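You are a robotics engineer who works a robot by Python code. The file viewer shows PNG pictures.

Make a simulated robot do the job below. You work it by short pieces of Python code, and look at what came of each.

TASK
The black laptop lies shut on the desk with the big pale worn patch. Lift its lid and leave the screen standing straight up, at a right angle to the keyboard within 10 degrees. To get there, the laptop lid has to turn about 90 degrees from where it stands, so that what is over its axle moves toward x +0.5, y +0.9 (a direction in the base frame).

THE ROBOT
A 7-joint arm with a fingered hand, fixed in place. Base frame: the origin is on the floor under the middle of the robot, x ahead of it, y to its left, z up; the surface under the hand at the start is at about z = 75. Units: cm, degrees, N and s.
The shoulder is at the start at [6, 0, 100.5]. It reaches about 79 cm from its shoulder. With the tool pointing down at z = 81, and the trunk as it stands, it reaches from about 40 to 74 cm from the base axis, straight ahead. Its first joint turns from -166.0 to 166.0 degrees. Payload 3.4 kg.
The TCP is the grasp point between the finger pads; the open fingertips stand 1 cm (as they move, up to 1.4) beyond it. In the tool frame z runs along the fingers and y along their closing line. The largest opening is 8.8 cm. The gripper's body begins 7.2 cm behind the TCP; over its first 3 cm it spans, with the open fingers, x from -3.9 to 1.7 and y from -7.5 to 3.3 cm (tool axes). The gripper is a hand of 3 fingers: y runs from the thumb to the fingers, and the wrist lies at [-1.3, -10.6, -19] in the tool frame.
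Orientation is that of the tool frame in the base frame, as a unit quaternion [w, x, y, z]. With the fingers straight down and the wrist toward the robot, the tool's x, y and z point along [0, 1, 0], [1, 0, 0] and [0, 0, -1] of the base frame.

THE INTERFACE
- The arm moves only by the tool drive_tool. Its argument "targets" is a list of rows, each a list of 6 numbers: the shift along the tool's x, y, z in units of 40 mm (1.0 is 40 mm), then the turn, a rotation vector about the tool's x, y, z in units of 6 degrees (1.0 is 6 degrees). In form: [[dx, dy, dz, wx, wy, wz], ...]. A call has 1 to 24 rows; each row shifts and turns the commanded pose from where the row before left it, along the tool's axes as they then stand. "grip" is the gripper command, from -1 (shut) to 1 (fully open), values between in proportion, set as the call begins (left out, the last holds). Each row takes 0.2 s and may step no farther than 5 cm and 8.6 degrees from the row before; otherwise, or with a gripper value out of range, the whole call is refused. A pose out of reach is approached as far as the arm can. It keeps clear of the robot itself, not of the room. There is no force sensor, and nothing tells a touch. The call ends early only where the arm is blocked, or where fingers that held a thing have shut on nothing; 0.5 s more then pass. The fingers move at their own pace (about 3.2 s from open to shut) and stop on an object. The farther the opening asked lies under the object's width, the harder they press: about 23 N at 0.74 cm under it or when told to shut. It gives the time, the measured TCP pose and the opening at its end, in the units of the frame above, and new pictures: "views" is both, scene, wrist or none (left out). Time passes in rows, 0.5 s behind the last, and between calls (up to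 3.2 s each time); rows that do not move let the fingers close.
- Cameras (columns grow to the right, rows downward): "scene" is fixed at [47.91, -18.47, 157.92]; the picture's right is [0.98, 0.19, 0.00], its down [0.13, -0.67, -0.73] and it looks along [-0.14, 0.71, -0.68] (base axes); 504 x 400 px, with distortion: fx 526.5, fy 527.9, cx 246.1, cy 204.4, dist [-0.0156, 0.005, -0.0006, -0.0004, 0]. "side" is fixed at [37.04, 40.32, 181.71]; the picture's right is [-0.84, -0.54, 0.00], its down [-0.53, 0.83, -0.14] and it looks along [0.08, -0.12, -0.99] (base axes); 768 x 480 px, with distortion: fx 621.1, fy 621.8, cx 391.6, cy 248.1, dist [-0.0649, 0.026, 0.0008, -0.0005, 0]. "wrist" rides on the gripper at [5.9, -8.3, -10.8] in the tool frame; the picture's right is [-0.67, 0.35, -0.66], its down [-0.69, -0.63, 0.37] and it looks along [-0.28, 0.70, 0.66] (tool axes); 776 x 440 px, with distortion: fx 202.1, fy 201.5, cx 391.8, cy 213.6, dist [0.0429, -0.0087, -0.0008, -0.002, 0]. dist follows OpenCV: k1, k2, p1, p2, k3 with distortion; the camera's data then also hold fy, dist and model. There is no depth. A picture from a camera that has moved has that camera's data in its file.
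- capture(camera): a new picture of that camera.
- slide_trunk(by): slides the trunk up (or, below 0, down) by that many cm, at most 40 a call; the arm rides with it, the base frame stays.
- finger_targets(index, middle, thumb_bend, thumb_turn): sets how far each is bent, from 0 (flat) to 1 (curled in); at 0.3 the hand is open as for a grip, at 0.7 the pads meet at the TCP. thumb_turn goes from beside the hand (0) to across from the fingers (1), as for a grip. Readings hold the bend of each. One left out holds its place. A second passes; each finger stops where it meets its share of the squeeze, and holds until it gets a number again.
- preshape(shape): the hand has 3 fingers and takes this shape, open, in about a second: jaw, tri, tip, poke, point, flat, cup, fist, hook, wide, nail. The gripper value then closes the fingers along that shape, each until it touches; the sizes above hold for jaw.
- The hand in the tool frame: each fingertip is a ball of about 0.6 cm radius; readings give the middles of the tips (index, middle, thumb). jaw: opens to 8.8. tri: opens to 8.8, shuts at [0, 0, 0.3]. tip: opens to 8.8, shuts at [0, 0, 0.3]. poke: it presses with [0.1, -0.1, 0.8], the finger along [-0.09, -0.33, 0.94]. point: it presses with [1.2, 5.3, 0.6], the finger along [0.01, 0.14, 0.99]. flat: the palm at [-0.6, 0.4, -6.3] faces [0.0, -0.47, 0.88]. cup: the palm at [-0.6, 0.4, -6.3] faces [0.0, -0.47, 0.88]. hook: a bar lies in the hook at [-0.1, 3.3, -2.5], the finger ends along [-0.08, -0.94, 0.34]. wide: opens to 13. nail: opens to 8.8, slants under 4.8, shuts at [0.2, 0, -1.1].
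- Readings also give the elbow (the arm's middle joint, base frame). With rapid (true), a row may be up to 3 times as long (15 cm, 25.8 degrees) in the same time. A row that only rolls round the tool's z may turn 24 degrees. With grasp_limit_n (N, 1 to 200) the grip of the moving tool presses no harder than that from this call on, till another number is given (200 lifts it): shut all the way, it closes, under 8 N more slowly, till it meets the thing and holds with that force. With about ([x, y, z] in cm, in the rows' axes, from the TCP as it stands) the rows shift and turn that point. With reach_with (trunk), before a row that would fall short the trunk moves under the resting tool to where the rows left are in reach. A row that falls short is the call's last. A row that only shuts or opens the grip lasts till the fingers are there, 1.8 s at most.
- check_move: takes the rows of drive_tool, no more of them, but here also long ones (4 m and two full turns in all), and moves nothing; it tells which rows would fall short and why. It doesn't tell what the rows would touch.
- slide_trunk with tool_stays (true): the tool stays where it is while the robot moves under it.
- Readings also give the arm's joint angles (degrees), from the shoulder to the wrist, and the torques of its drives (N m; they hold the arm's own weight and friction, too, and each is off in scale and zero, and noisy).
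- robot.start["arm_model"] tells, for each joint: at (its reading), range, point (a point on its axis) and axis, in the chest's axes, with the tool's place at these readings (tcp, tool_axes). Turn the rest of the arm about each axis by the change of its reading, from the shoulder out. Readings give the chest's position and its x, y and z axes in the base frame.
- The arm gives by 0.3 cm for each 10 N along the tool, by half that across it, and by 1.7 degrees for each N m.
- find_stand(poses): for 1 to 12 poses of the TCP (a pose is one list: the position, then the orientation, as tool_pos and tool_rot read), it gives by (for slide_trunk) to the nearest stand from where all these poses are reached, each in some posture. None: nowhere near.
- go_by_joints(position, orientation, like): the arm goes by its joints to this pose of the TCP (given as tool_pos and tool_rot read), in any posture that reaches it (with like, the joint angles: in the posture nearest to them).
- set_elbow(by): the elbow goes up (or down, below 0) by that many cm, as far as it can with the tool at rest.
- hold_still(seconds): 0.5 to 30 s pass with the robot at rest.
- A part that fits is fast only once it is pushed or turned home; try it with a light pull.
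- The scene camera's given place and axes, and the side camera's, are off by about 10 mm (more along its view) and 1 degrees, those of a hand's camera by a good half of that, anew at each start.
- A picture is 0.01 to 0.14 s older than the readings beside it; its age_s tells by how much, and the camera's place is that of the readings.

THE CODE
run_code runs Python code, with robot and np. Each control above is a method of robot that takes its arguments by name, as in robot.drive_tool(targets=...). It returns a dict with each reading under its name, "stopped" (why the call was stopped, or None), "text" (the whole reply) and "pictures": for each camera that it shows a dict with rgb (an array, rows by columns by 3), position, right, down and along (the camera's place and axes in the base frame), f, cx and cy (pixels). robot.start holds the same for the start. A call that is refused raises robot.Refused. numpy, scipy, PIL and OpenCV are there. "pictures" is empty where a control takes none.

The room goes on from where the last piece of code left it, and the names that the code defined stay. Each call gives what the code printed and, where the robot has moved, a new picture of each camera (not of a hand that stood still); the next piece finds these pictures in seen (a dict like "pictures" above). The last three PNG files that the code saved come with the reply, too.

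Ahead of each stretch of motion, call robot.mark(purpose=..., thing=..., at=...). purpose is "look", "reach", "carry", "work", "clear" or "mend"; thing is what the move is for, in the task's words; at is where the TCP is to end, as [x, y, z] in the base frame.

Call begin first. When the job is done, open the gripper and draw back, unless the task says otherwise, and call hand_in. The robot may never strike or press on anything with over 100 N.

Request:
begin()

```text
The code runs in /workdir/runs/start0.
clock: 0.0
tool_pos: [14.81, 43.18, 120.38]
tool_rot: [0.001, 0.708, 0.706, 0.0]
gripper_width: 8.77
shape: jaw
bend: [0.3, 0.3, 0.3, 0.97]
fingertips: [[0.56, 4.87, 0.2], [-0.87, 4.98, 0.32], [0.03, -5.07, 0.1]]
joint angles: [-96.6, 32.1, -12.7, 27.7, -33.4, 113.8, 70.3]
joint torques: [-0.29, -10.93, -0.82, -3.31, -0.33, -0.27, 0.12]
elbow: [4.84, 16.66, 120.73]
trunk travel left (down, up): [-47.8, 11.2]
chest position: [-0.01, 0.14, 100.41]
chest axes: [[1.0, 0.0004, 0.0009], [-0.0004, 1.0, -0.0013], [-0.0009, 0.0013, 1.0]]
at 0 s; pictures: scene, wrist, side
```

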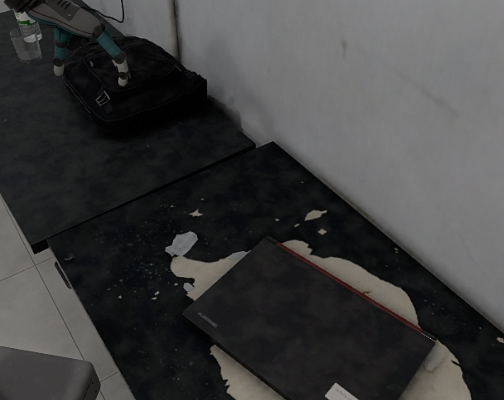

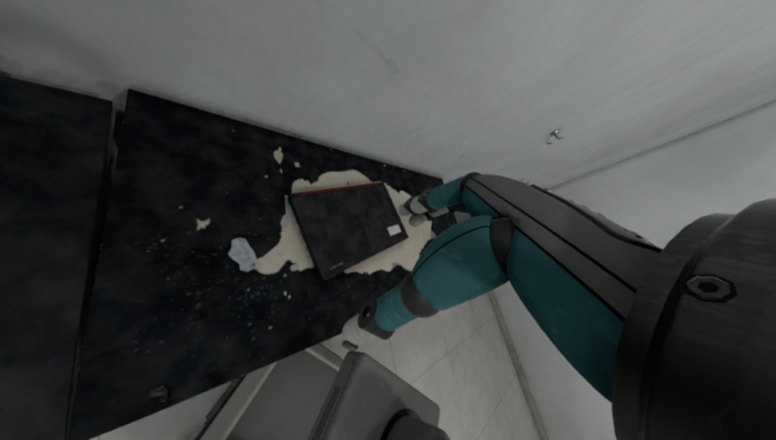

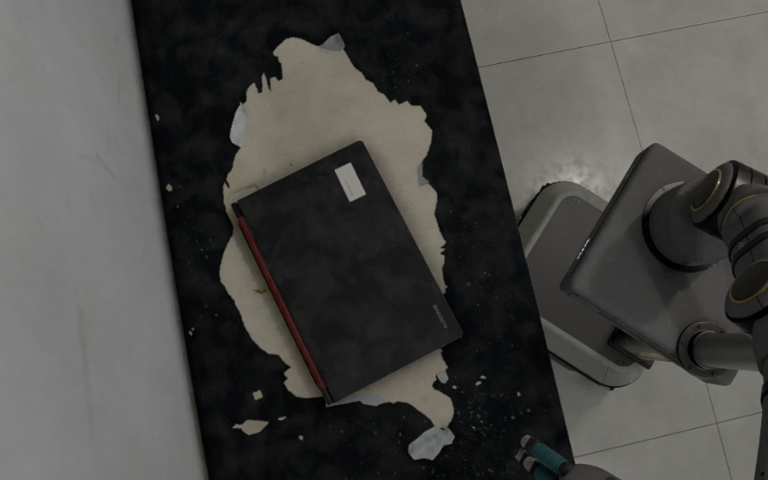

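```python
import cv2, json
from PIL import Image
S=robot.start
print(S.keys())
print(S['arm_model'])
for k,p in S['pictures'].items():
    print(k,{a:b for a,b in p.items() if a!='rgb'})
def up(p,box,s,name,g=0.6):
    im=p['rgb'][box[1]:box[3],box[0]:box[2]].astype(float)/255
    im=(im**g*255).astype(np.uint8)
    im=cv2.resize(im,None,fx=s,fy=s,interpolation=cv2.INTER_CUBIC)
    Image.fromarray(im).save(name)
P=S['pictures']
up(P['scene'],(160,220,460,400),4,'a.png')
up(P['side'],(210,120,490,420),4,'b.png')
up(P['wrist'],(270,160,430,300),6,'c.png')
```

```text
dict_keys(['stopped', 'text', 'clock', 'tool_pos', 'tool_rot', 'gripper_width', 'shape', 'bend', 'fingertips', 'joint angles', 'joint torques', 'elbow', 'trunk travel left (down, up)', 'chest position', 'chest axes', 'pictures', 'arm_model'])
{'at': [-96.6, 32.14, -12.65, 27.67, -33.35, 113.84, 70.29], 'range': [[-164.0, 164.0], [-84.0, 118.0], [-147.0, 147.0], [2.0, 147.0], [-164.0, 164.0], [-115.0, 115.0], [-172.0, 172.0]], 'point': [[6.08, -0.11, -15.32], [6.09, -0.13, 0.03], [5.62, 3.98, 6.65], [4.94, 16.5, 20.32], [4.51, 23.32, 28.31], [4.58, 41.48, 39.08], [8.78, 41.5, 33.49]], 'axis': [[-0.0009, 0.0013, -1.0], [-0.9934, -0.1149, 0.0008], [-0.0603, 0.5273, 0.8475], [-0.9907, 0.0723, -0.1155], [0.0033, 0.8602, 0.51], [-0.7526, 0.338, -0.5651], [0.6009, 0.0016, -0.7993]], 'slides': [False, False, False, False, False, False, False], 'tcp': [15.15, 42.79, 20.09], 'tool_axes': [[-0.0004, 1.0, 0.0017], [1.0, 0.0004, -0.0011], [-0.0011, 0.0017, -1.0]]}
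scene {'position': array([ 47.91, -18.47, 157.92]), 'right': array([0.9811, 0.1933, 0.    ]), 'down': array([ 0.1324, -0.672 , -0.7287]), 'along': array([-0.1408,  0.7149, -0.6849]), 'f': 526.5, 'cx': 246.1, 'cy': 204.4, 'fy': 527.9, 'dist': array([-0.0156,  0.005 , -0.0006, -0.0004,  0.    ]), 'model': 'radial', 'age_s': 0.047}
wrist {'position': array([  6.49,  49.11, 131.31]), 'right': array([ 0.3492, -0.6684,  0.6568]), 'down': array([-0.6289, -0.6867, -0.3644]), 'along': array([ 0.6946, -0.2858, -0.6602]), 'f': 202.1, 'cx': 391.8, 'cy': 213.6, 'fy': 201.5, 'dist': array([ 0.0429, -0.0087, -0.0008, -0.002 ,  0.    ]), 'model': 'radial', 'age_s': 0.049}
side {'position': array([ 37.04,  40.32, 181.71]), 'right': array([-0.8431, -0.5377,  0.    ]), 'down': array([-0.5323,  0.8347, -0.1413]), 'along': array([ 0.076 , -0.1192, -0.99  ]), 'f': 621.1, 'cx': 391.6, 'cy': 248.1, 'fy': 621.8, 'dist': array([-0.0649,  0.026 ,  0.0008, -0.0005,  0.    ]), 'model': 'radial', 'age_s': 0.043}
at 0 s; pictures: a.png, b.png, c.png
```

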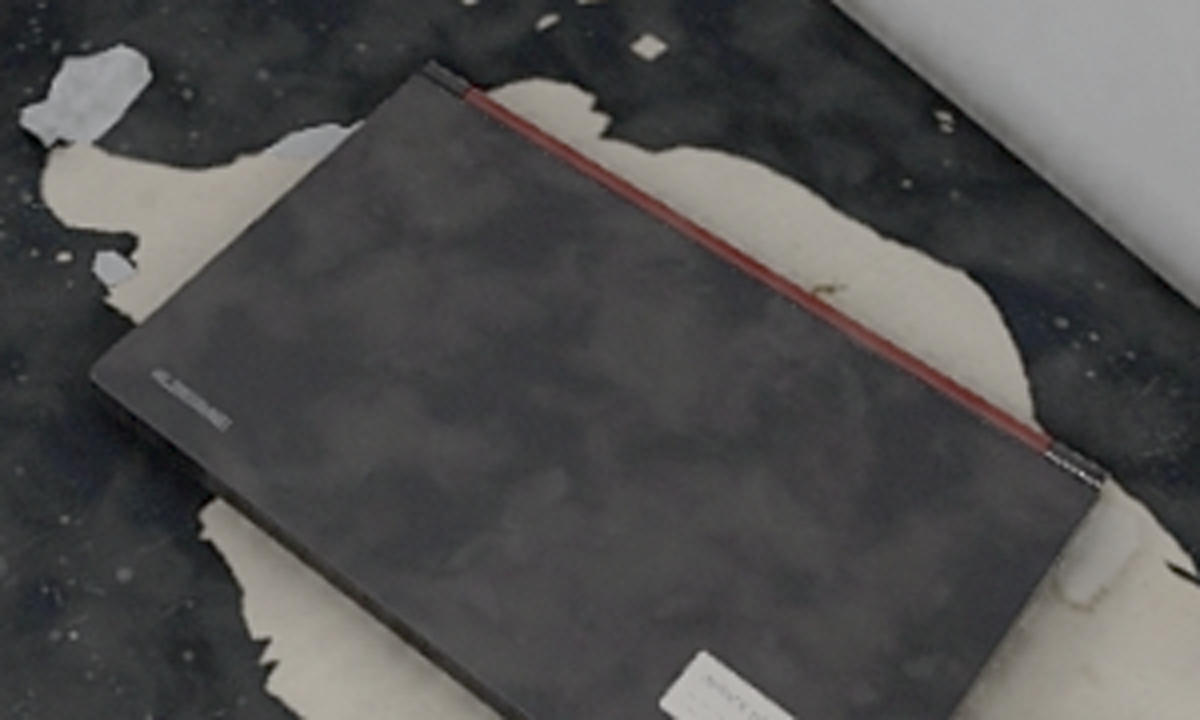

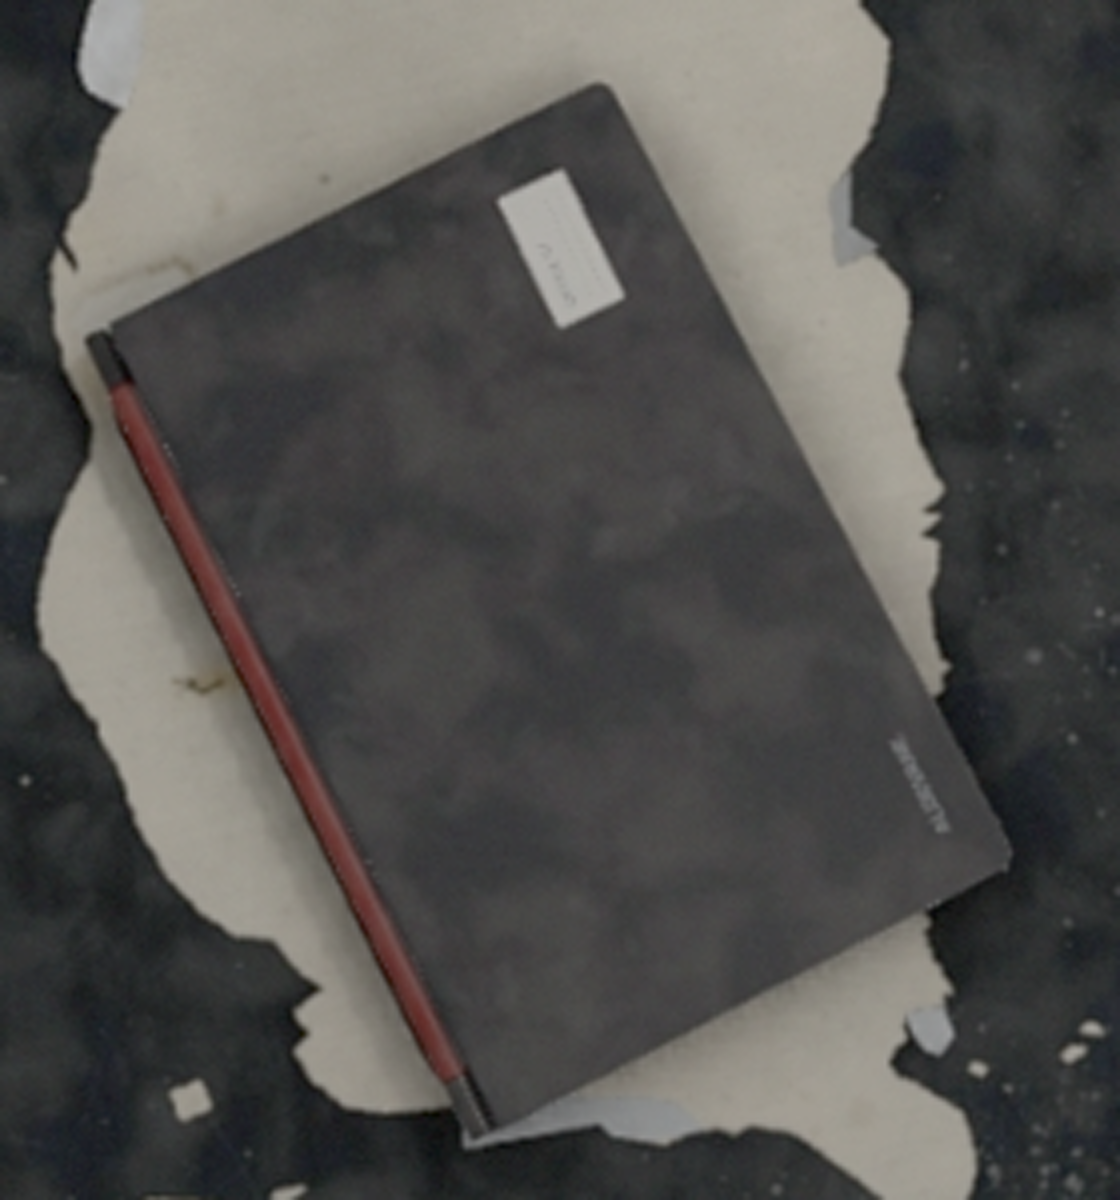

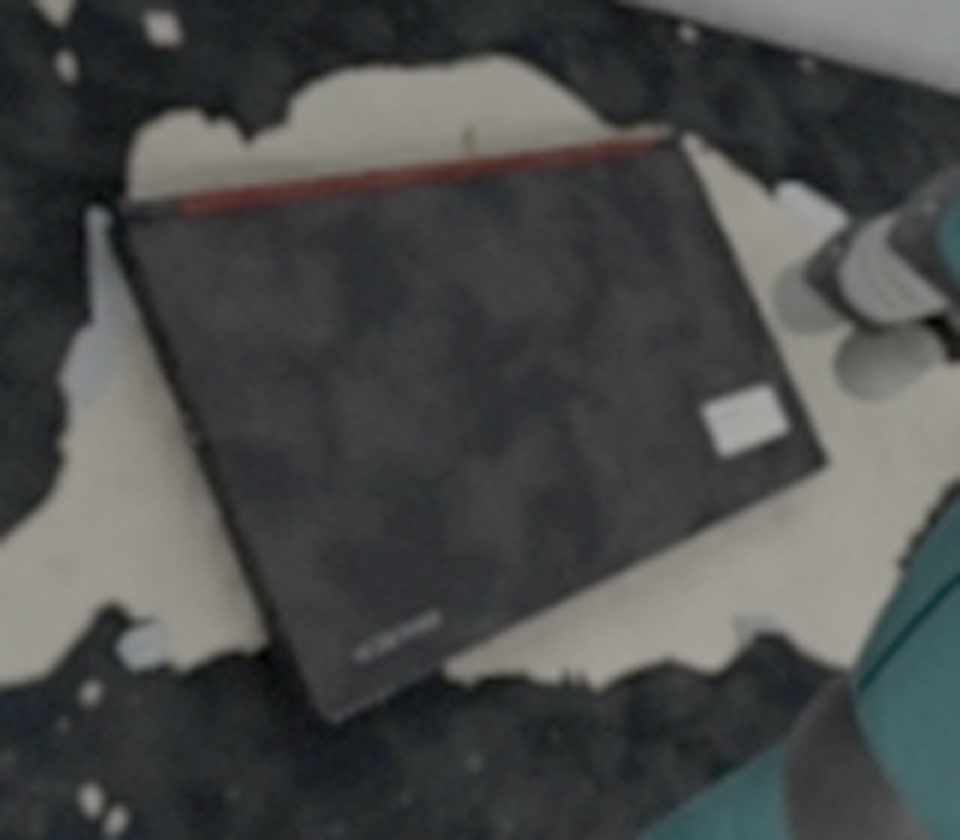

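```python
from scipy.spatial.transform import Rotation as Rot
from scipy.optimize import least_squares
def Kof(p): return np.array([[p['f'],0,p['cx']],[0,p['fy'],p['cy']],[0,0,1]])
def Rof(p):
    R=np.array([p['right'],p['down'],p['along']]); u,s,v=np.linalg.svd(R); return u@v
def ray(p,uv):
    x=cv2.undistortPointsIter(np.array([[uv]],float),Kof(p),np.array(p['dist']),None,None,(3,100,1e-9))[0,0]
    d=Rof(p).T@np.array([x[0],x[1],1]); return np.array(p['position']),d/np.linalg.norm(d)
def proj(p,X):
    X=np.atleast_2d(np.array(X,float)); Xc=(X-p['position'])@Rof(p).T
    return cv2.projectPoints(Xc,np.zeros(3),np.zeros(3),Kof(p),np.array(p['dist']))[0][:,0]
def onz(p,uv,z):
    o,d=ray(p,uv); return o+d*(z-o[2])/d[2]
def tri(obs):
    A=np.zeros((3,3));b=np.zeros(3)
    for p,uv in obs:
        o,d=ray(p,uv); M=np.eye(3)-np.outer(d,d); A+=M;b+=M@o
    X=np.linalg.solve(A,b)
    return X,[np.round(proj(p,X)[0]-uv,1) for p,uv in obs]
def A(u,v): return (160+(u+.5)/4-.5,220+(v+.5)/4-.5)
def B(u,v): return (210+(u+.5)/4-.5,120+(v+.5)/4-.5)
def C(u,v): return (270+(u+.5)/6-.5,160+(v+.5)/6-.5)
F={
'FL':dict(scene=A(86,373),side=B(1016,866),wrist=C(332,724)),
'FR':dict(side=B(606,78),wrist=C(829,462)),
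'redL':dict(scene=A(468,94),side=B(447,1078),wrist=C(180,207)),
'redR':dict(scene=A(1050,445),side=B(121,385),wrist=C(660,143)),
'lab1':dict(scene=A(704,650),side=B(561,329),wrist=C(700,403)),
'lab2':dict(scene=A(659,705),side=B(626,296),wrist=C(721,458)),
'logo':dict(scene=A(190,399),side=B(920,785),wrist=C(397,637)),
'diam':dict(scene=A(649,46),side=B(191,1100),wrist=C(160,27)),
'rust':dict(scene=A(822,291),side=B(203,686),wrist=C(469,143)),
}
for k,o in F.items():
    X,e=tri([(P[c],uv) for c,uv in o.items()]); print(k,X.round(2),e)
up(P['scene'],(0,0,504,400),2.5,'a.png')
up(P['side'],(0,0,768,480),2,'b.png')
up(P['wrist'],(0,0,776,440),2,'c.png')
```

```text
FL [26.35 33.77 78.99] [array([3.4, 0.7]), array([4.4, 2. ]), array([ 0.3, -0.7])]
FR [59.78 14.76 78.01] [array([-0.8,  0.5]), array([0.2, 0.4])]
redL [40.89 53.7  78.94] [array([4.3, 1.5]), array([5.9, 4.8]), array([ 1.2, -0.8])]
redR [68.45 37.5  79.69] [array([3.1, 1.8]), array([2.8, 4.4]), array([ 0.9, -0.4])]
lab1 [54.48 25.53 79.17] [array([3.4, 1. ]), array([1.6, 3.8]), array([0.9, 0.4])]
lab2 [52.82 22.72 79.09] [array([2.8, 1.9]), array([2.7, 3.6]), array([ 0.7, -0.6])]
logo [31.3  33.32 78.82] [array([3.6, 1.3]), array([4.1, 3.6]), array([ 1. , -0.5])]
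diam [49.5  60.8  76.84] [array([3.6, 1.7]), array([4.4, 6.2]), array([ 1.9, -0.3])]
rust [58.91 46.18 76.86] [array([3.2, 1.8]), array([3.5, 4.8]), array([ 1.1, -0.6])]
at 0 s; pictures: a.png, b.png, c.png
```

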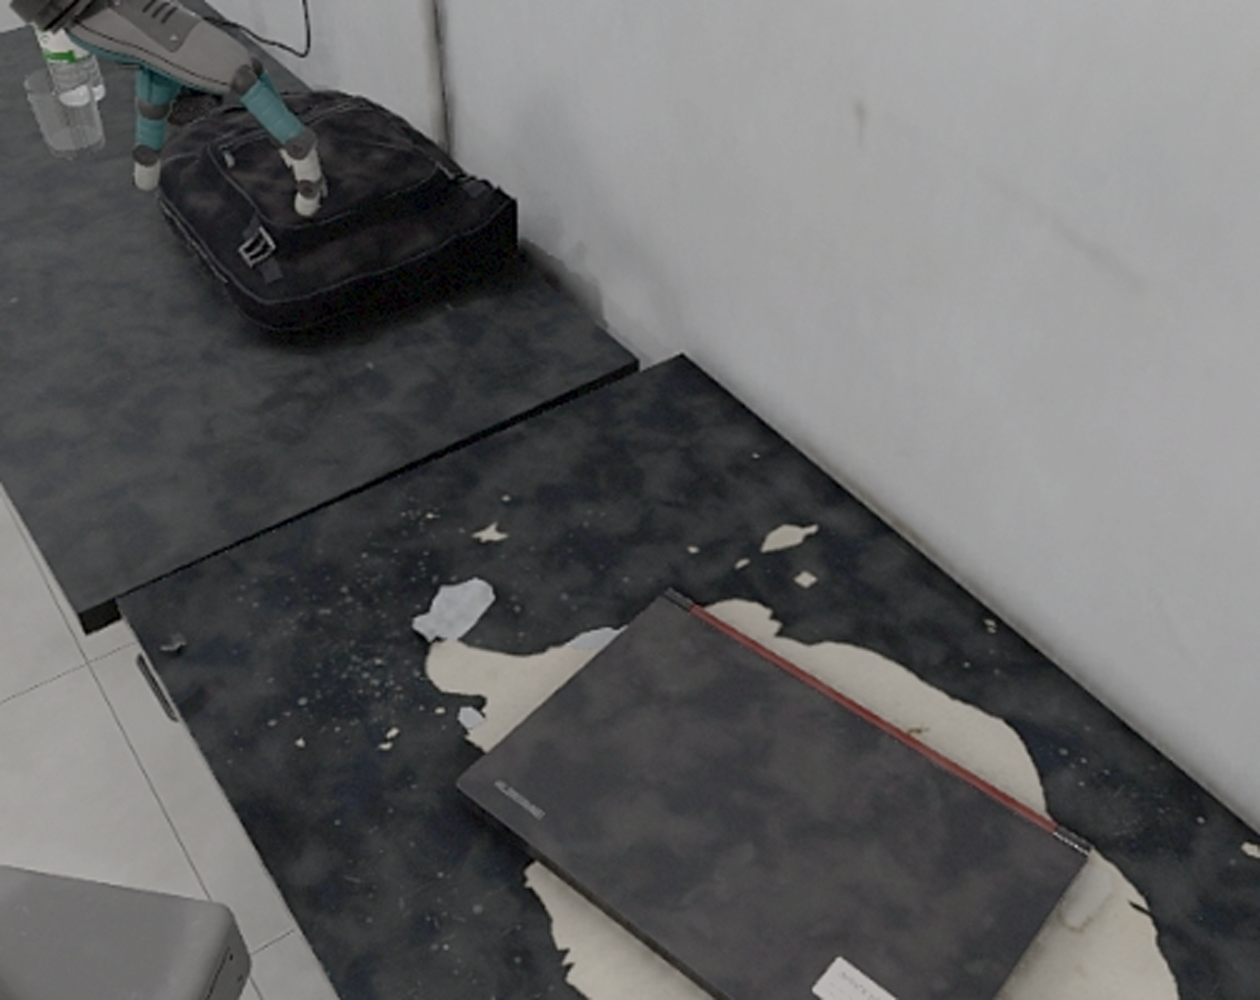

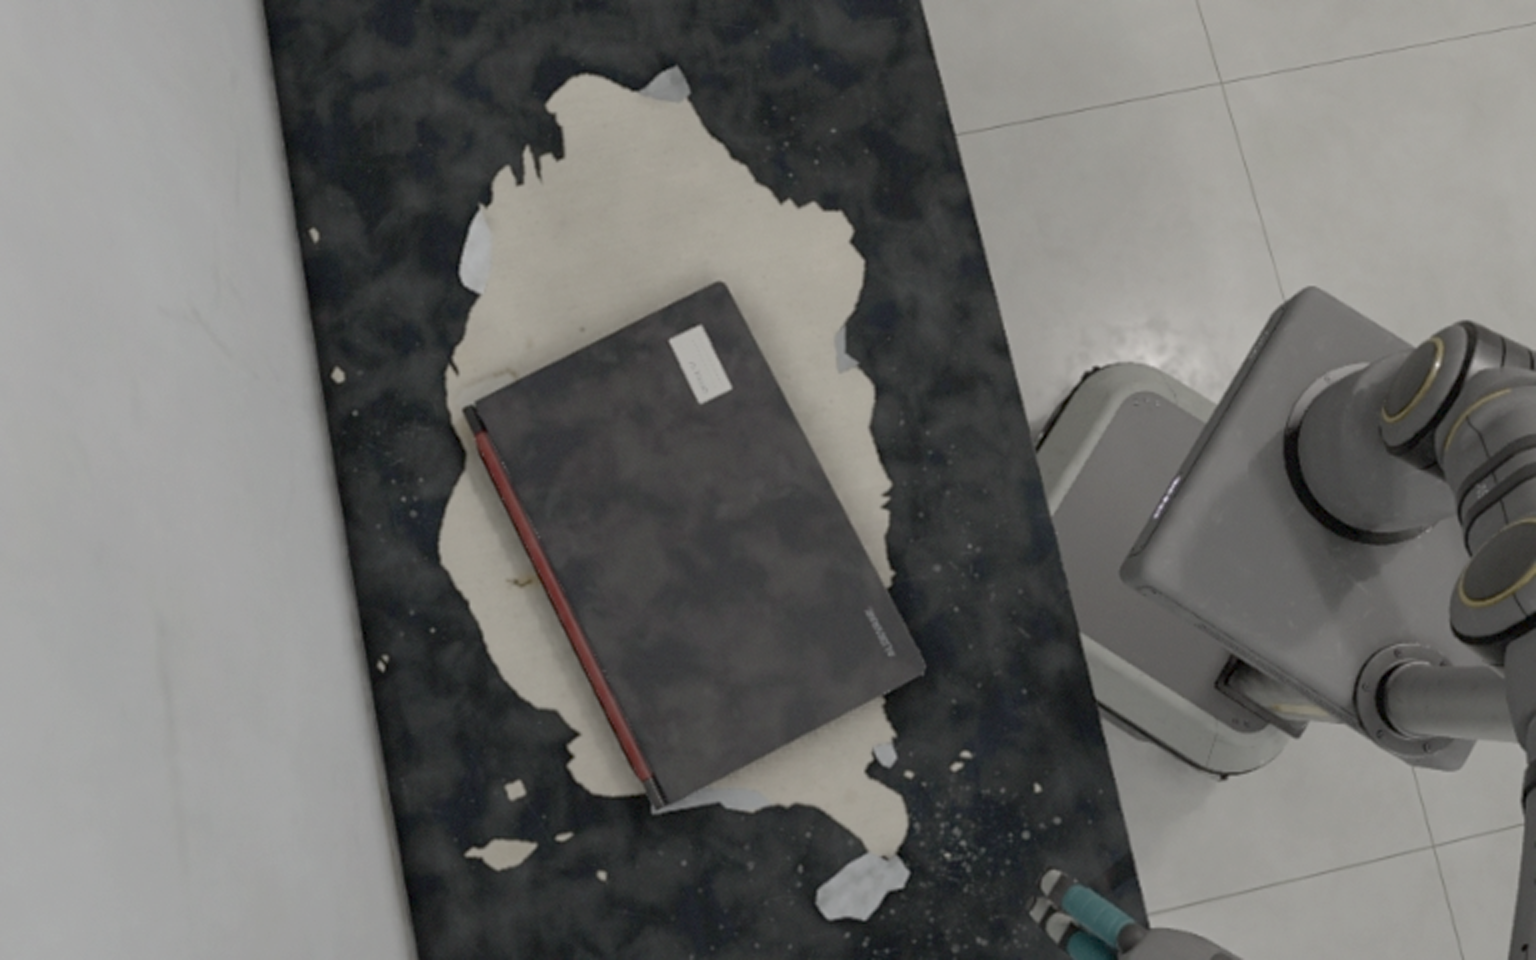

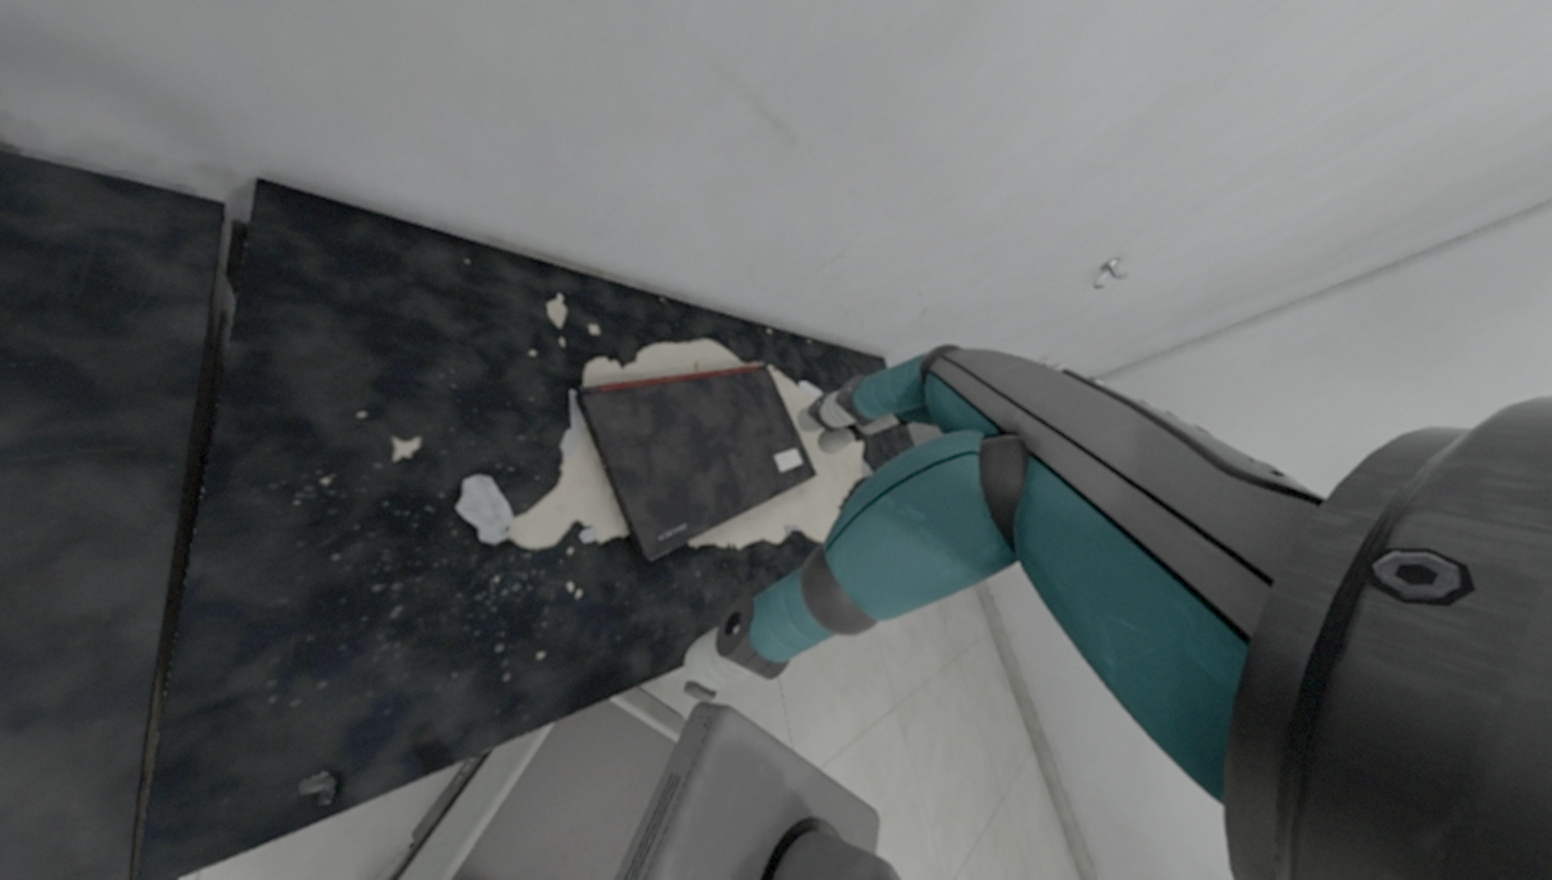

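```python
def avg(cam,n=6):
    ps=[robot.capture(camera=cam) for i in range(n)]
    ps=[q['pictures'][cam] for q in ps]
    p=dict(ps[0]); p['rgb']=np.mean([q['rgb'].astype(float) for q in ps],0); return p
P0={c:avg(c,4) for c in ['scene','side','wrist']}
def up(p,box,s,name,g=0.6,hi=255,lo=0):
    im=np.clip((p['rgb'][box[1]:box[3],box[0]:box[2]].astype(np.float32)-lo)/(hi-lo),0,1)
    im=cv2.resize(im**g,None,fx=s,fy=s,interpolation=cv2.INTER_CUBIC)
    im=(np.clip(im,0,1)*255).astype(np.uint8)
    if name: Image.fromarray(im).save(name)
    return im
up(P0['scene'],(170,295,300,400),10,'a.png',hi=90,g=.7)
up(P0['scene'],(30,0,150,100),10,'b.png')
up(P0['side'],(500,420,600,480),10,'c.png')
def Rq(q): return Rot.from_quat([q[1],q[2],q[3],q[0]]).as_matrix()
tips=np.array(S['tool_pos'])+np.array(S['fingertips'])@Rq(S['tool_rot']).T
print(tips)
for c in P0: print(c,proj(P0[c],tips))
print(robot.capture(camera='side')['text'])
```

```text
[[ 19.68184284  43.72594231 120.18610743]
 [ 19.7879651   42.29546843 120.06828324]
 [  9.7402515   43.22419538 120.27277656]]
scene [[135.10244549  76.33026652]
 [132.41434929  82.28697441]
 [ 67.87065762  70.80339017]]
side [[524.58232044 464.31997179]
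 [531.03103195 450.58496029]
 [615.54278375 516.29253416]]
wrist [[401.87152762 207.50677115]
 [411.51255849 218.07009297]
 [351.91527616 323.00048569]]
taken
at 0 s; pictures: a.png, b.png, c.png
```

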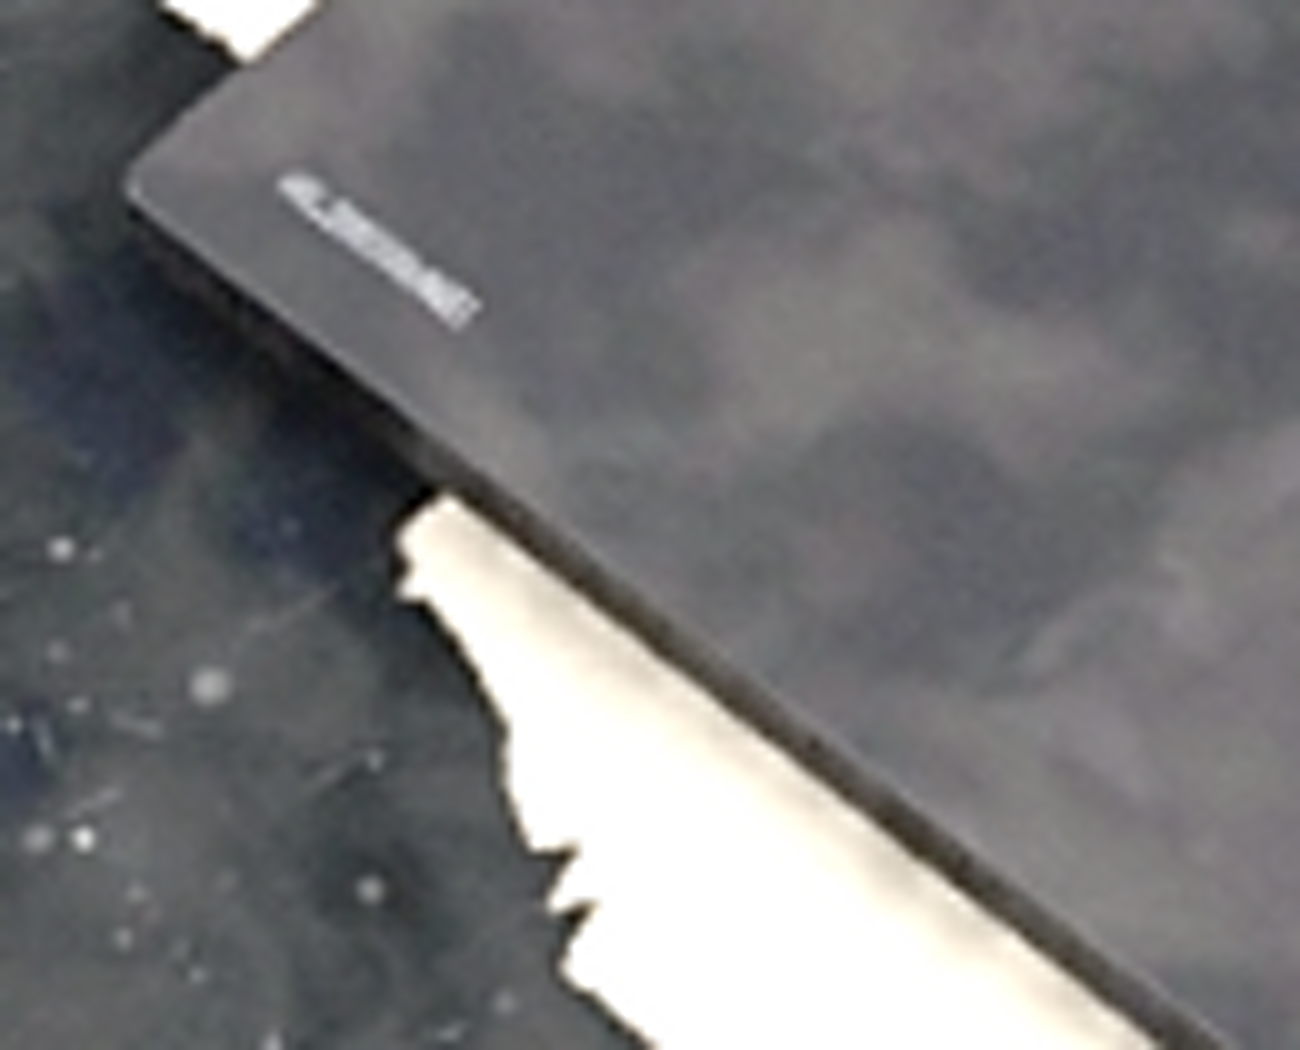

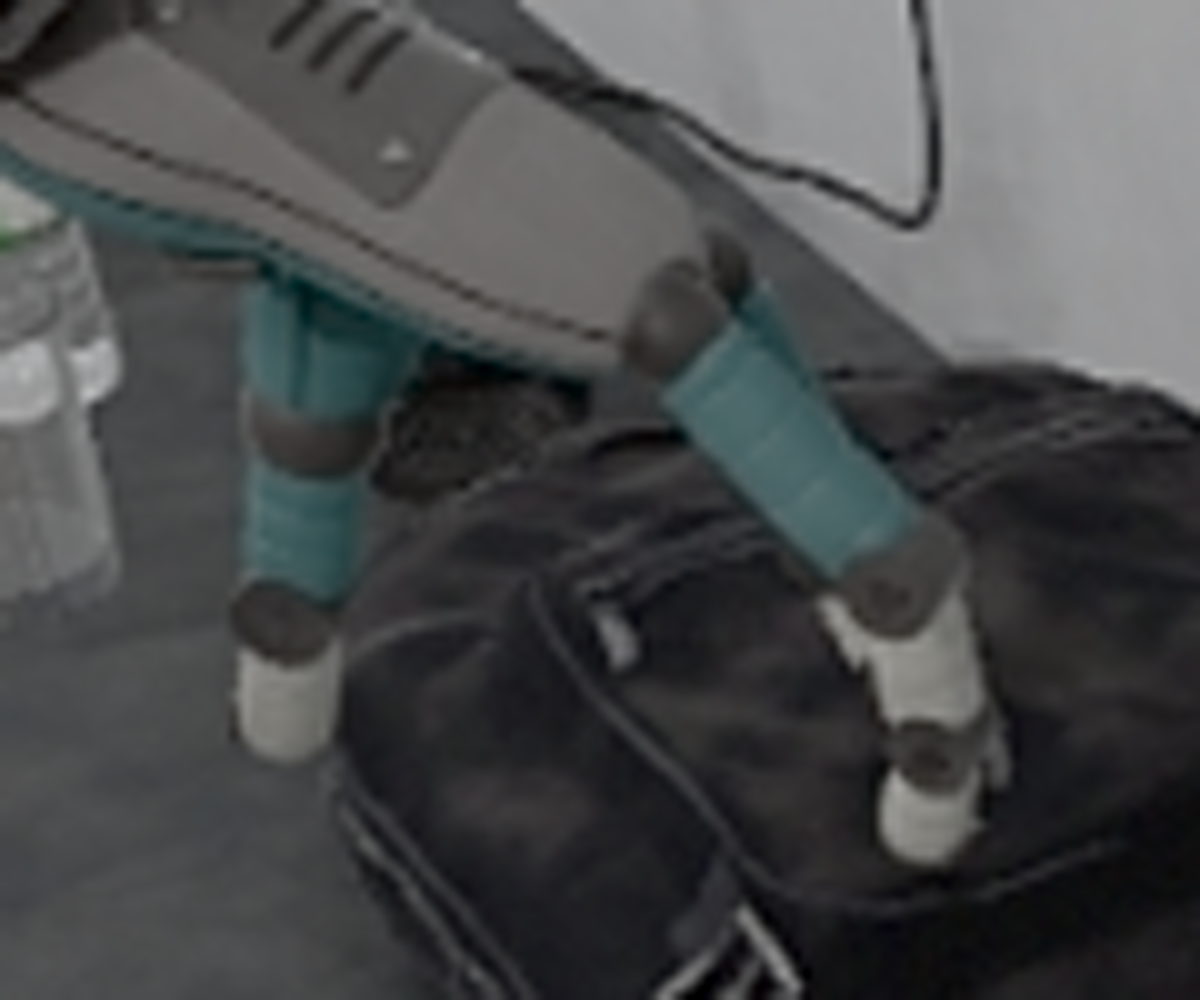

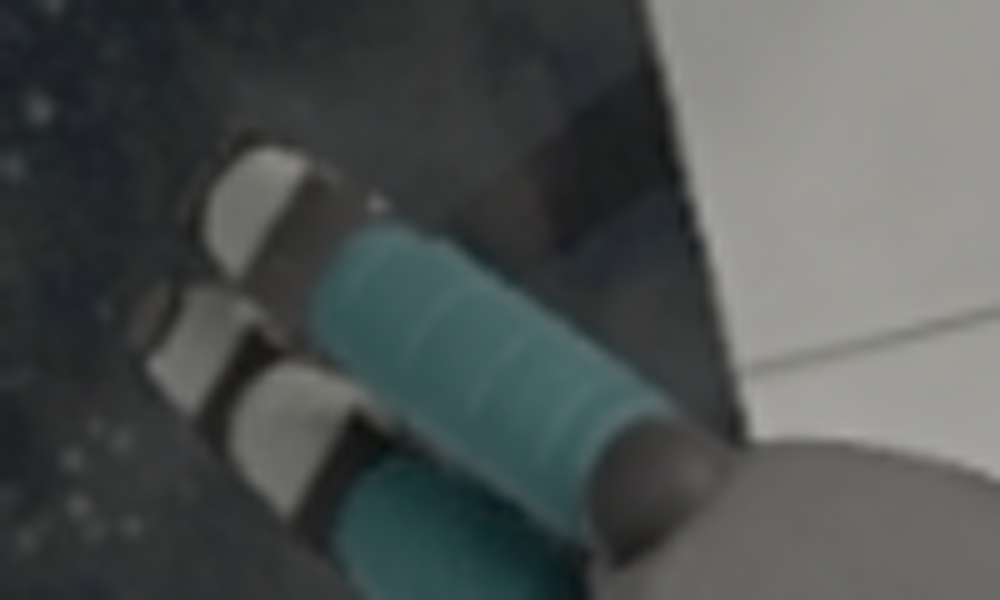

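```python
def ortho(p,z,x0=-10,x1=100,y0=-10,y1=90,res=0.1):
    xs=np.arange(x0,x1,res);ys=np.arange(y1,y0,-res)
    X,Y=np.meshgrid(xs,ys); pts=np.c_[X.ravel(),Y.ravel(),np.full(X.size,z)]
    uv=fproj(p,pts).reshape(len(ys),len(xs),2).astype(np.float32)
    return cv2.remap(p['rgb'].astype(np.float32),uv[...,0],uv[...,1],cv2.INTER_CUBIC)
def fproj(p,X):
    X=np.atleast_2d(np.array(X,float)); Xc=(X-p['position'])@Rof(p).T
    x=Xc[:,0]/Xc[:,2];y=Xc[:,1]/Xc[:,2];k1,k2,p1,p2,k3=p['dist'];r=x*x+y*y
    f=1+k1*r+k2*r*r+k3*r**3
    return np.c_[p['f']*(x*f+2*p1*x*y+p2*(r+2*x*x))+p['cx'],p['fy']*(y*f+p1*(r+2*y*y)+2*p2*x*y)+p['cy']]
def blob(p,uv,r):
    g=p['rgb'].mean(2); u,v=uv
    for i in range(3):
        u0,v0=int(round(u)),int(round(v))
        w=g[v0-r:v0+r+1,u0-r:u0+r+1]; bg=np.percentile(w,20); w=np.clip(w-bg-0.25*(w.max()-bg),0,0.5*(w.max()-bg))
        yy,xx=np.mgrid[v0-r:v0+r+1,u0-r:u0+r+1]; u=(w*xx).sum()/w.sum();v=(w*yy).sum()/w.sum()
    return (u,v)
def a_(u,v,r=4): return blob(P0['scene'],(u/2.5-.3,v/2.5-.3),r)
def b_(u,v,r=4): return blob(P0['side'],(u/2-.25,v/2-.25),r)
def c_(u,v,r=3): return blob(P0['wrist'],(u/2-.25,v/2-.25),r)
D={
'diam':dict(scene=a_(805,579,6),side=b_(515,790,7),w0=c_(594,329,5)),
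'leaf':dict(scene=a_(788,538,12),side=b_(505,853,19),w0=c_(557,311,9)),
'sm':dict(scene=a_(741,564),side=b_(564,836,5),w0=c_(562,342)),
'dot':dict(scene=a_(693,549),side=b_(601,875),w0=c_(532,353)),
'pair':dict(scene=a_(990,625),side=b_(383,662,5),w0=c_(663,300,2)),
'far':dict(scene=a_(1250,849,3),side=b_(338,374,5),w0=c_(769,331,2)),
'p1':dict(scene=a_(393,733,2),side=b_(966,755,3),w0=c_(571,586,2)),
'p2':dict(scene=a_(385,746,2),side=b_(957,767,3),w0=c_(578,594,2)),
'p3':dict(scene=a_(300,743,3),side=b_(1037,788,3),w0=c_(541,655)),
'p4':dict(scene=a_(440,710,3),side=b_(909,774,3),w0=c_(570,551,2)),
'star':dict(scene=a_(489,533,8),w0=c_(405,447,10)),
'p5':dict(scene=a_(506,498,3),w0=c_(362,414)),
'p6':dict(scene=a_(755,455,3),w0=c_(467,261)),
'cor':dict(scene=(683/2.5-.3,353/2.5-.3),w0=(258/2-.25,178/2-.25)),
}
del D['far']
L={k:{('w0' if c=='wrist' else c):uv for c,uv in F[k].items()} for k in ['FL','FR','lab1','lab2','logo']}
O={k:{('w0' if c=='wrist' else c):uv for c,uv in F[k].items()} for k in ['redL','redR']}
CAM={'scene':P0['scene'],'side':P0['side'],'w0':P0['wrist']}
KN=[('scene',tips[1],(122.3,81.5),1),('scene',tips[2],(58.2,70.8),1),('w0',tips[0],(403.7,209.3),1),('w0',tips[1],(414.9,220),1)]
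def adj(p,x):
    q=dict(p);R=Rof(p); q['position']=np.array(p['position'])+R.T@x[:3]
    R=Rot.from_rotvec(np.radians(x[3:6])).as_matrix()@R; q['right'],q['down'],q['along']=R; return q
def cams(x): return {c:adj(p,x[0:6] if c=='scene' else x[6:12] if c=='side' else x[12:18]) for c,p in CAM.items()}
def BA(zprior=1.0):
    x0=[0]*18+[76,78.5]
    for G,n in((D,2),(L,2),(O,3)):
        for k,o in G.items(): x0+=list(tri([(CAM[c],uv) for c,uv in o.items()])[0][:n])
    def pts(x):
        i=20;out={}
        for G,n,z in((D,2,x[18]),(L,2,x[19]),(O,3,0)):
            for k in G: out[k]=np.r_[x[i:i+2],z] if n==2 else x[i:i+3]; i+=n
        return out
    def res(x):
        cs=cams(x);X=pts(x)
        r=list(x[:18]/np.array([.6,.6,1,.6,.6,.6]*2+[.35,.35,.5,.35,.35,.35]))+[(x[18]-75)/zprior]
        for G in (D,L,O):
            for k,o in G.items():
                for c,uv in o.items(): r+=list((fproj(cs[c],X[k])[0]-uv)/.4)
        for c,Xk,uv,s in KN: r+=list((fproj(cs[c],Xk)[0]-uv)/s)
        return np.array(r)
    s=least_squares(res,np.array(x0,float),loss='soft_l1')
    sd=np.sqrt(np.diag(np.linalg.inv(s.jac.T@s.jac)))
    print(s.cost,len(s.fun));print(s.x[:20].round(2));print(sd[:22].round(2))
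    return s.x,cams(s.x),pts(s.x)
xb,cs,X=BA()
for k in X: print(k,X[k].round(2))
up(P0['wrist'],(320,160,500,370),6,'a.png')
up(P0['wrist'],(275,185,345,290),12,'b.png',hi=110)
```

```text
84.3790578146829 137
[ 6.500e-01 -3.200e-01 -7.000e-02  5.100e-01 -3.100e-01 -8.000e-01
  2.600e-01  1.200e-01 -7.700e-01  4.000e-01  6.000e-02  4.900e-01
 -9.000e-02 -2.100e-01  3.000e-01  1.000e-01  3.500e-01 -2.100e-01
  7.534e+01  7.785e+01]
[0.47 0.33 0.68 0.2  0.29 0.24 0.54 0.53 0.56 0.32 0.3  0.32 0.12 0.11
 0.21 0.26 0.29 0.25 0.45 0.44 0.39 0.35]
diam [50.03 61.58 75.34]
leaf [47.92 66.44 75.34]
sm [44.41 62.54 75.34]
dot [39.95 63.39 75.34]
pair [66.06 59.34 75.34]
p1 [19.71 39.44 75.34]
p2 [19.61 38.42 75.34]
p3 [12.98 37.38 75.34]
p4 [22.79 42.29 75.34]
star [21.81 62.12 75.34]
p5 [22.07 66.94 75.34]
p6 [44.07 76.88 75.34]
cor [34.93 91.41 75.34]
FL [26.32 34.25 77.85]
FR [59.33 15.31 77.85]
lab1 [54.83 25.66 77.85]
lab2 [53.22 22.94 77.85]
logo [31.39 33.69 77.85]
redL [41.2  54.41 77.6 ]
redR [69.28 37.95 77.97]
at 0 s; pictures: a.png, b.png
```

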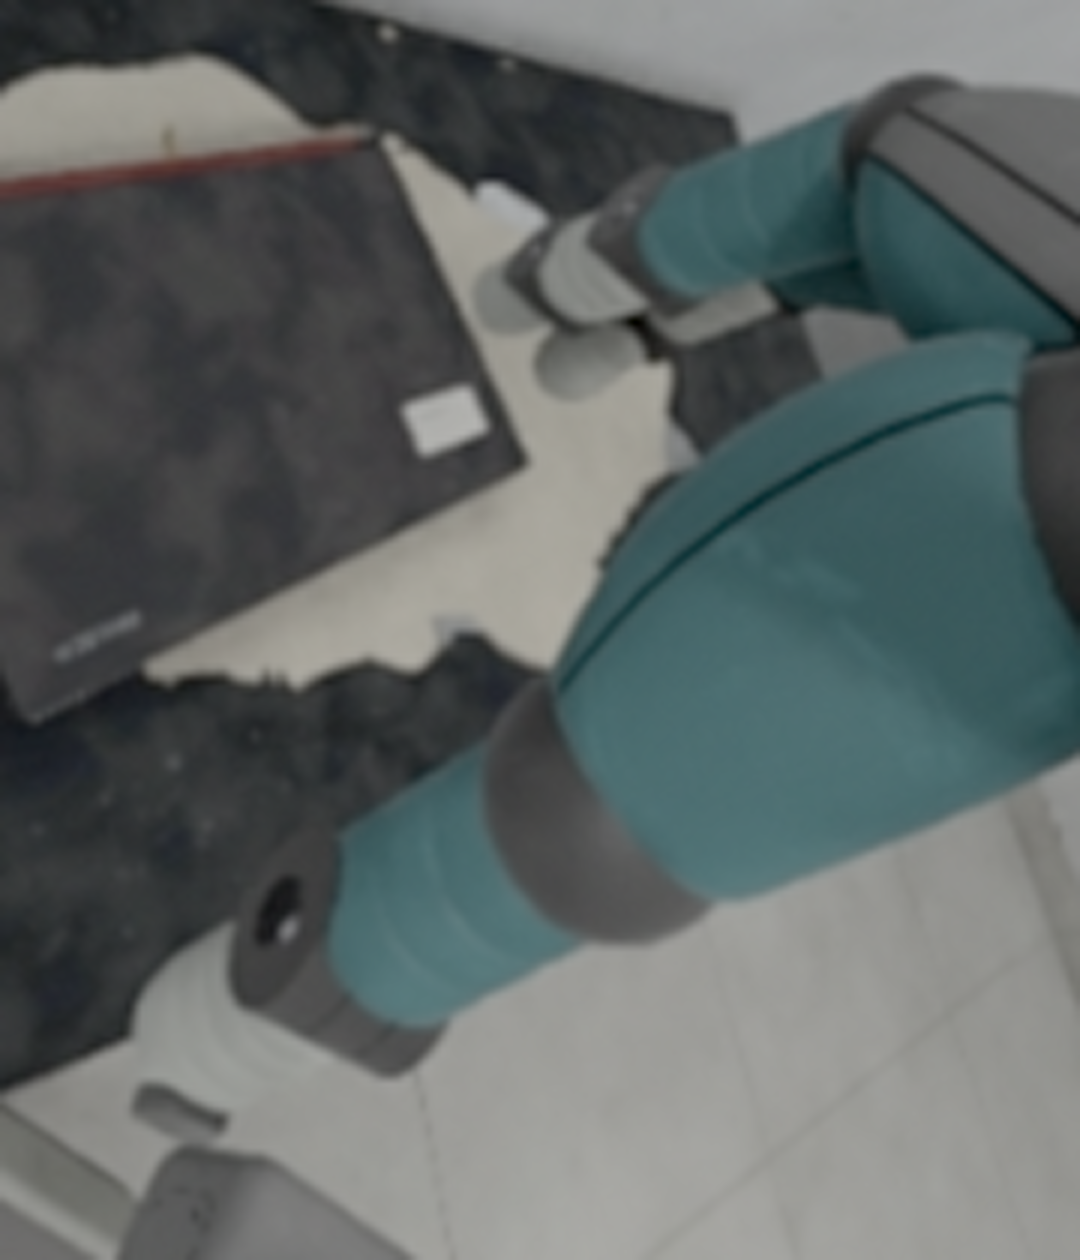

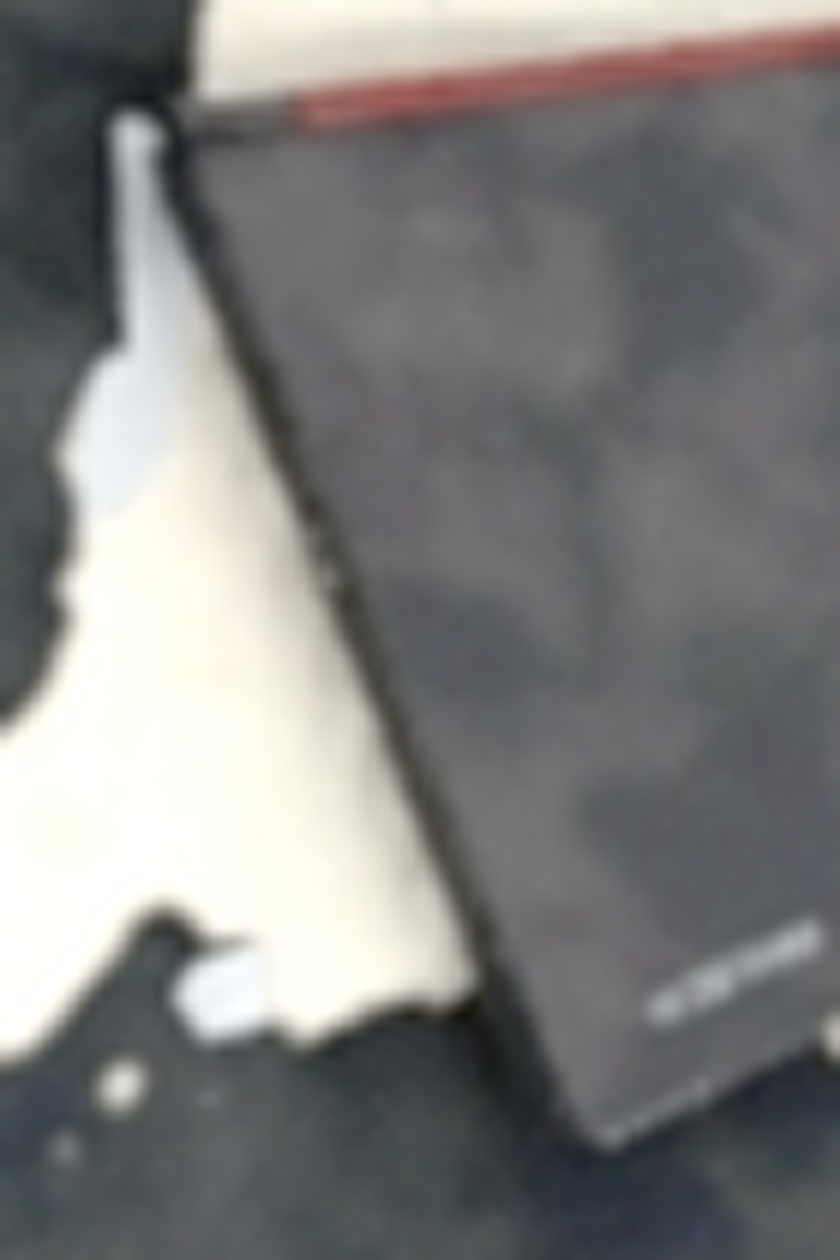

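```python
np.set_printoptions(suppress=True,linewidth=160)
e=X['FR']-X['FL'];W=np.linalg.norm(e);e/=W;n=np.array([-e[1],e[0],0]);U=np.array([0,0,1.])
M=(X['FR']+X['FL'])/2
print(W,e,n,M,(X['redL']-M)@n,(X['redR']-M)@n)
def plane(p,o,a,b,ar,br,res):
    aa,bb=np.meshgrid(np.arange(*ar,res[0]),np.arange(br[1],br[0],-res[1]))
    pts=o+aa.reshape(-1,1)*a+bb.reshape(-1,1)*b
    uv=fproj(p,pts).reshape(*aa.shape,2).astype(np.float32)
    return cv2.remap(p['rgb'].astype(np.float32),uv[...,0],uv[...,1],cv2.INTER_CUBIC)
def sv(im,name,hi=255,g=.7): Image.fromarray((np.clip(im/hi,0,1)**g*255).astype(np.uint8)).save(name)
im=plane(cs['scene'],M,e,U,(-21,6),(-5,2),(.02,.02))
im2=plane(cs['w0'],X['FL'],n,U,(-1,26),(-5,2),(.02,.02))
sv(np.vstack([im,im2]),'a.png',90)
print(np.c_[2-np.arange(0,350,8)*.02,im[::8,650:1100].mean((1,2)),im[::8,200:480].mean((1,2))].round(1))
AM=S['arm_model']
def FK(q,chest=np.array(S['chest position'])):
    R=np.eye(3);t=np.zeros(3);pts=[]
    for i in range(7):
        p=np.array(AM['point'][i]);a=np.array(AM['axis'][i]);a=a/np.linalg.norm(a)
        pts.append(R@p+t+chest)
        Ri=Rot.from_rotvec(a*np.radians(q[i]-AM['at'][i])).as_matrix()
        t=t+R@(p-Ri@p);R=R@Ri
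    return R@np.array(AM['tcp'])+t+chest,R@np.array(AM['tool_axes']).T,np.array(pts)
rng=np.array(AM['range'])
def IK(p,R,q0,chest=np.array(S['chest position']),w=.01):
    def r(q):
        t,Rr,_=FK(q,chest); return np.r_[t-p,Rot.from_matrix(Rr@R.T).as_rotvec()*30,w*(q-q0)]
    s=least_squares(r,np.clip(q0,rng[:,0]+.1,rng[:,1]-.1),bounds=(rng[:,0],rng[:,1])); return s.x,np.linalg.norm(s.fun[:6])
def RB(pitch,yaw=0,roll=0):
    d=Rot.from_rotvec(U*np.radians(yaw)).apply(n);a=np.radians(pitch)
    z=d*np.cos(a)-U*np.sin(a);y=-d*np.sin(a)-U*np.cos(a)
    return np.c_[np.cross(y,z),y,z]@Rot.from_rotvec([0,0,np.radians(roll)]).as_matrix()
def Q(R): q=Rot.from_matrix(R).as_quat(); return [q[3],q[0],q[1],q[2]]
rs=np.random.RandomState(0)
for nm,R,tip in [('B',RB(0),[1.2,5.2,0]),('A',RB(45,0,180),[0,-5,0])]:
    p=M-R@np.array(tip)
    for i in range(8):
        q,er=IK(p,R,np.array(AM['at']) if i==0 else rs.uniform(rng[:,0],rng[:,1])*.7,w=.003)
        print(nm,q.round(0),round(er,2),FK(q)[2][3].round(0))
```

```text
38.05260142033152 [ 0.86741733 -0.49758133  0.        ] [0.49758133 0.86741733 0.        ] [42.82751743 24.78137788 77.85388095] 24.885384554039987 24.585989825628005
[[ 2.  27.8 26.5]
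 [ 1.8 27.8 26.5]
 [ 1.7 28.  26.5]
 [ 1.5 28.2 26.5]
 [ 1.4 28.4 26.5]
 [ 1.2 28.6 26.4]
 [ 1.  28.7 26.3]
 [ 0.9 29.  26.2]
 [ 0.7 29.4 26.3]
 [ 0.6 29.7 27. ]
 [ 0.4 30.1 28.7]
 [ 0.2 31.2 30.8]
 [ 0.1 32.7 30.9]
 [-0.1 33.1 26.3]
 [-0.2 31.  17.7]
 [-0.4 26.8  9.2]
 [-0.6 22.5  4.2]
 [-0.7 19.3  3.2]
 [-0.9 17.1  4.3]
 [-1.  15.5  5.4]
 [-1.2 14.   6. ]
 [-1.4 12.1  6.1]
 [-1.5 11.3  6. ]
 [-1.7 15.4  5.5]
 [-1.8 27.7  4.7]
 [-2.  46.4  3.8]
 [-2.2 64.1  3.3]
 [-2.3 74.2  3.2]
 [-2.5 76.6  3.3]
 [-2.6 75.6  3.5]
 [-2.8 74.7  3.8]
 [-3.  74.8  4.3]
 [-3.1 75.7  5.3]
 [-3.3 77.1  6.8]
 [-3.4 79.1  8.1]
 [-3.6 81.3  9.4]
 [-3.8 83.6 10.9]
 [-3.9 85.6 12.4]
 [-4.1 87.5 13.9]
 [-4.2 89.2 15.4]
 [-4.4 90.9 16.9]
 [-4.6 92.5 18.4]
 [-4.7 94.1 19.4]
 [-4.9 95.8 19.9]]
B [-72.  41. -51. 137. 132.  61.  39.] 0.01 [ 14.  17. 119.]
B [ 52.  73.  71. 137.  36. -23.  64.] 0.0 [ 24. -18. 107.]
B [ -1.  28.  19. 137. 131.  35.   8.] 0.01 [ 21.   1. 122.]
B [-132.  -63. -113.  137.   19.  -18.   88.] 0.0 [ 24. -16. 111.]
B [  83.  -84.  106.  137.  -31.  -89. -108.] 0.01 [  6.  26. 102.]
B [ -30.   26.   -9.  137.  -51.  -44. -160.] 0.0 [ 19.   7. 122.]
B [ 14.  31.  35. 137. 134.  29.  -1.] 0.01 [ 22.  -2. 121.]
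B [  83.  -84.  106.  137.  -31.  -89. -108.] 0.0 [  6.  26. 102.]
A [-37.  46. -19. 124. -38. -81.  18.] 0.01 [ 24.  12. 116.]
A [ -3.  45.  14. 124. -49. -66.   2.] 0.0 [ 27.   2. 116.]
A [104. -74. 123. 124. -11. -97.  52.] 0.0 [ 15.  24. 106.]
A [-133.  -84. -118.  124.  -56.  -24.  -40.] 0.01 [ 26. -17. 102.]
A [ 43.  77.  59. 124. -58. -30. -32.] 0.01 [ 27. -16. 105.]
A [-151.  -60. -135.  124.  -57.  -46.  -16.] 0.0 [ 28. -10. 111.]
A [ 24.  56.  40. 124. -56. -51. -12.] 0.0 [ 28.  -7. 113.]
A [  89.  -84.  126.  130. -164.   93. -122.] 5.98 [  8.  26. 101.]
at 0 s; pictures: a.png
```

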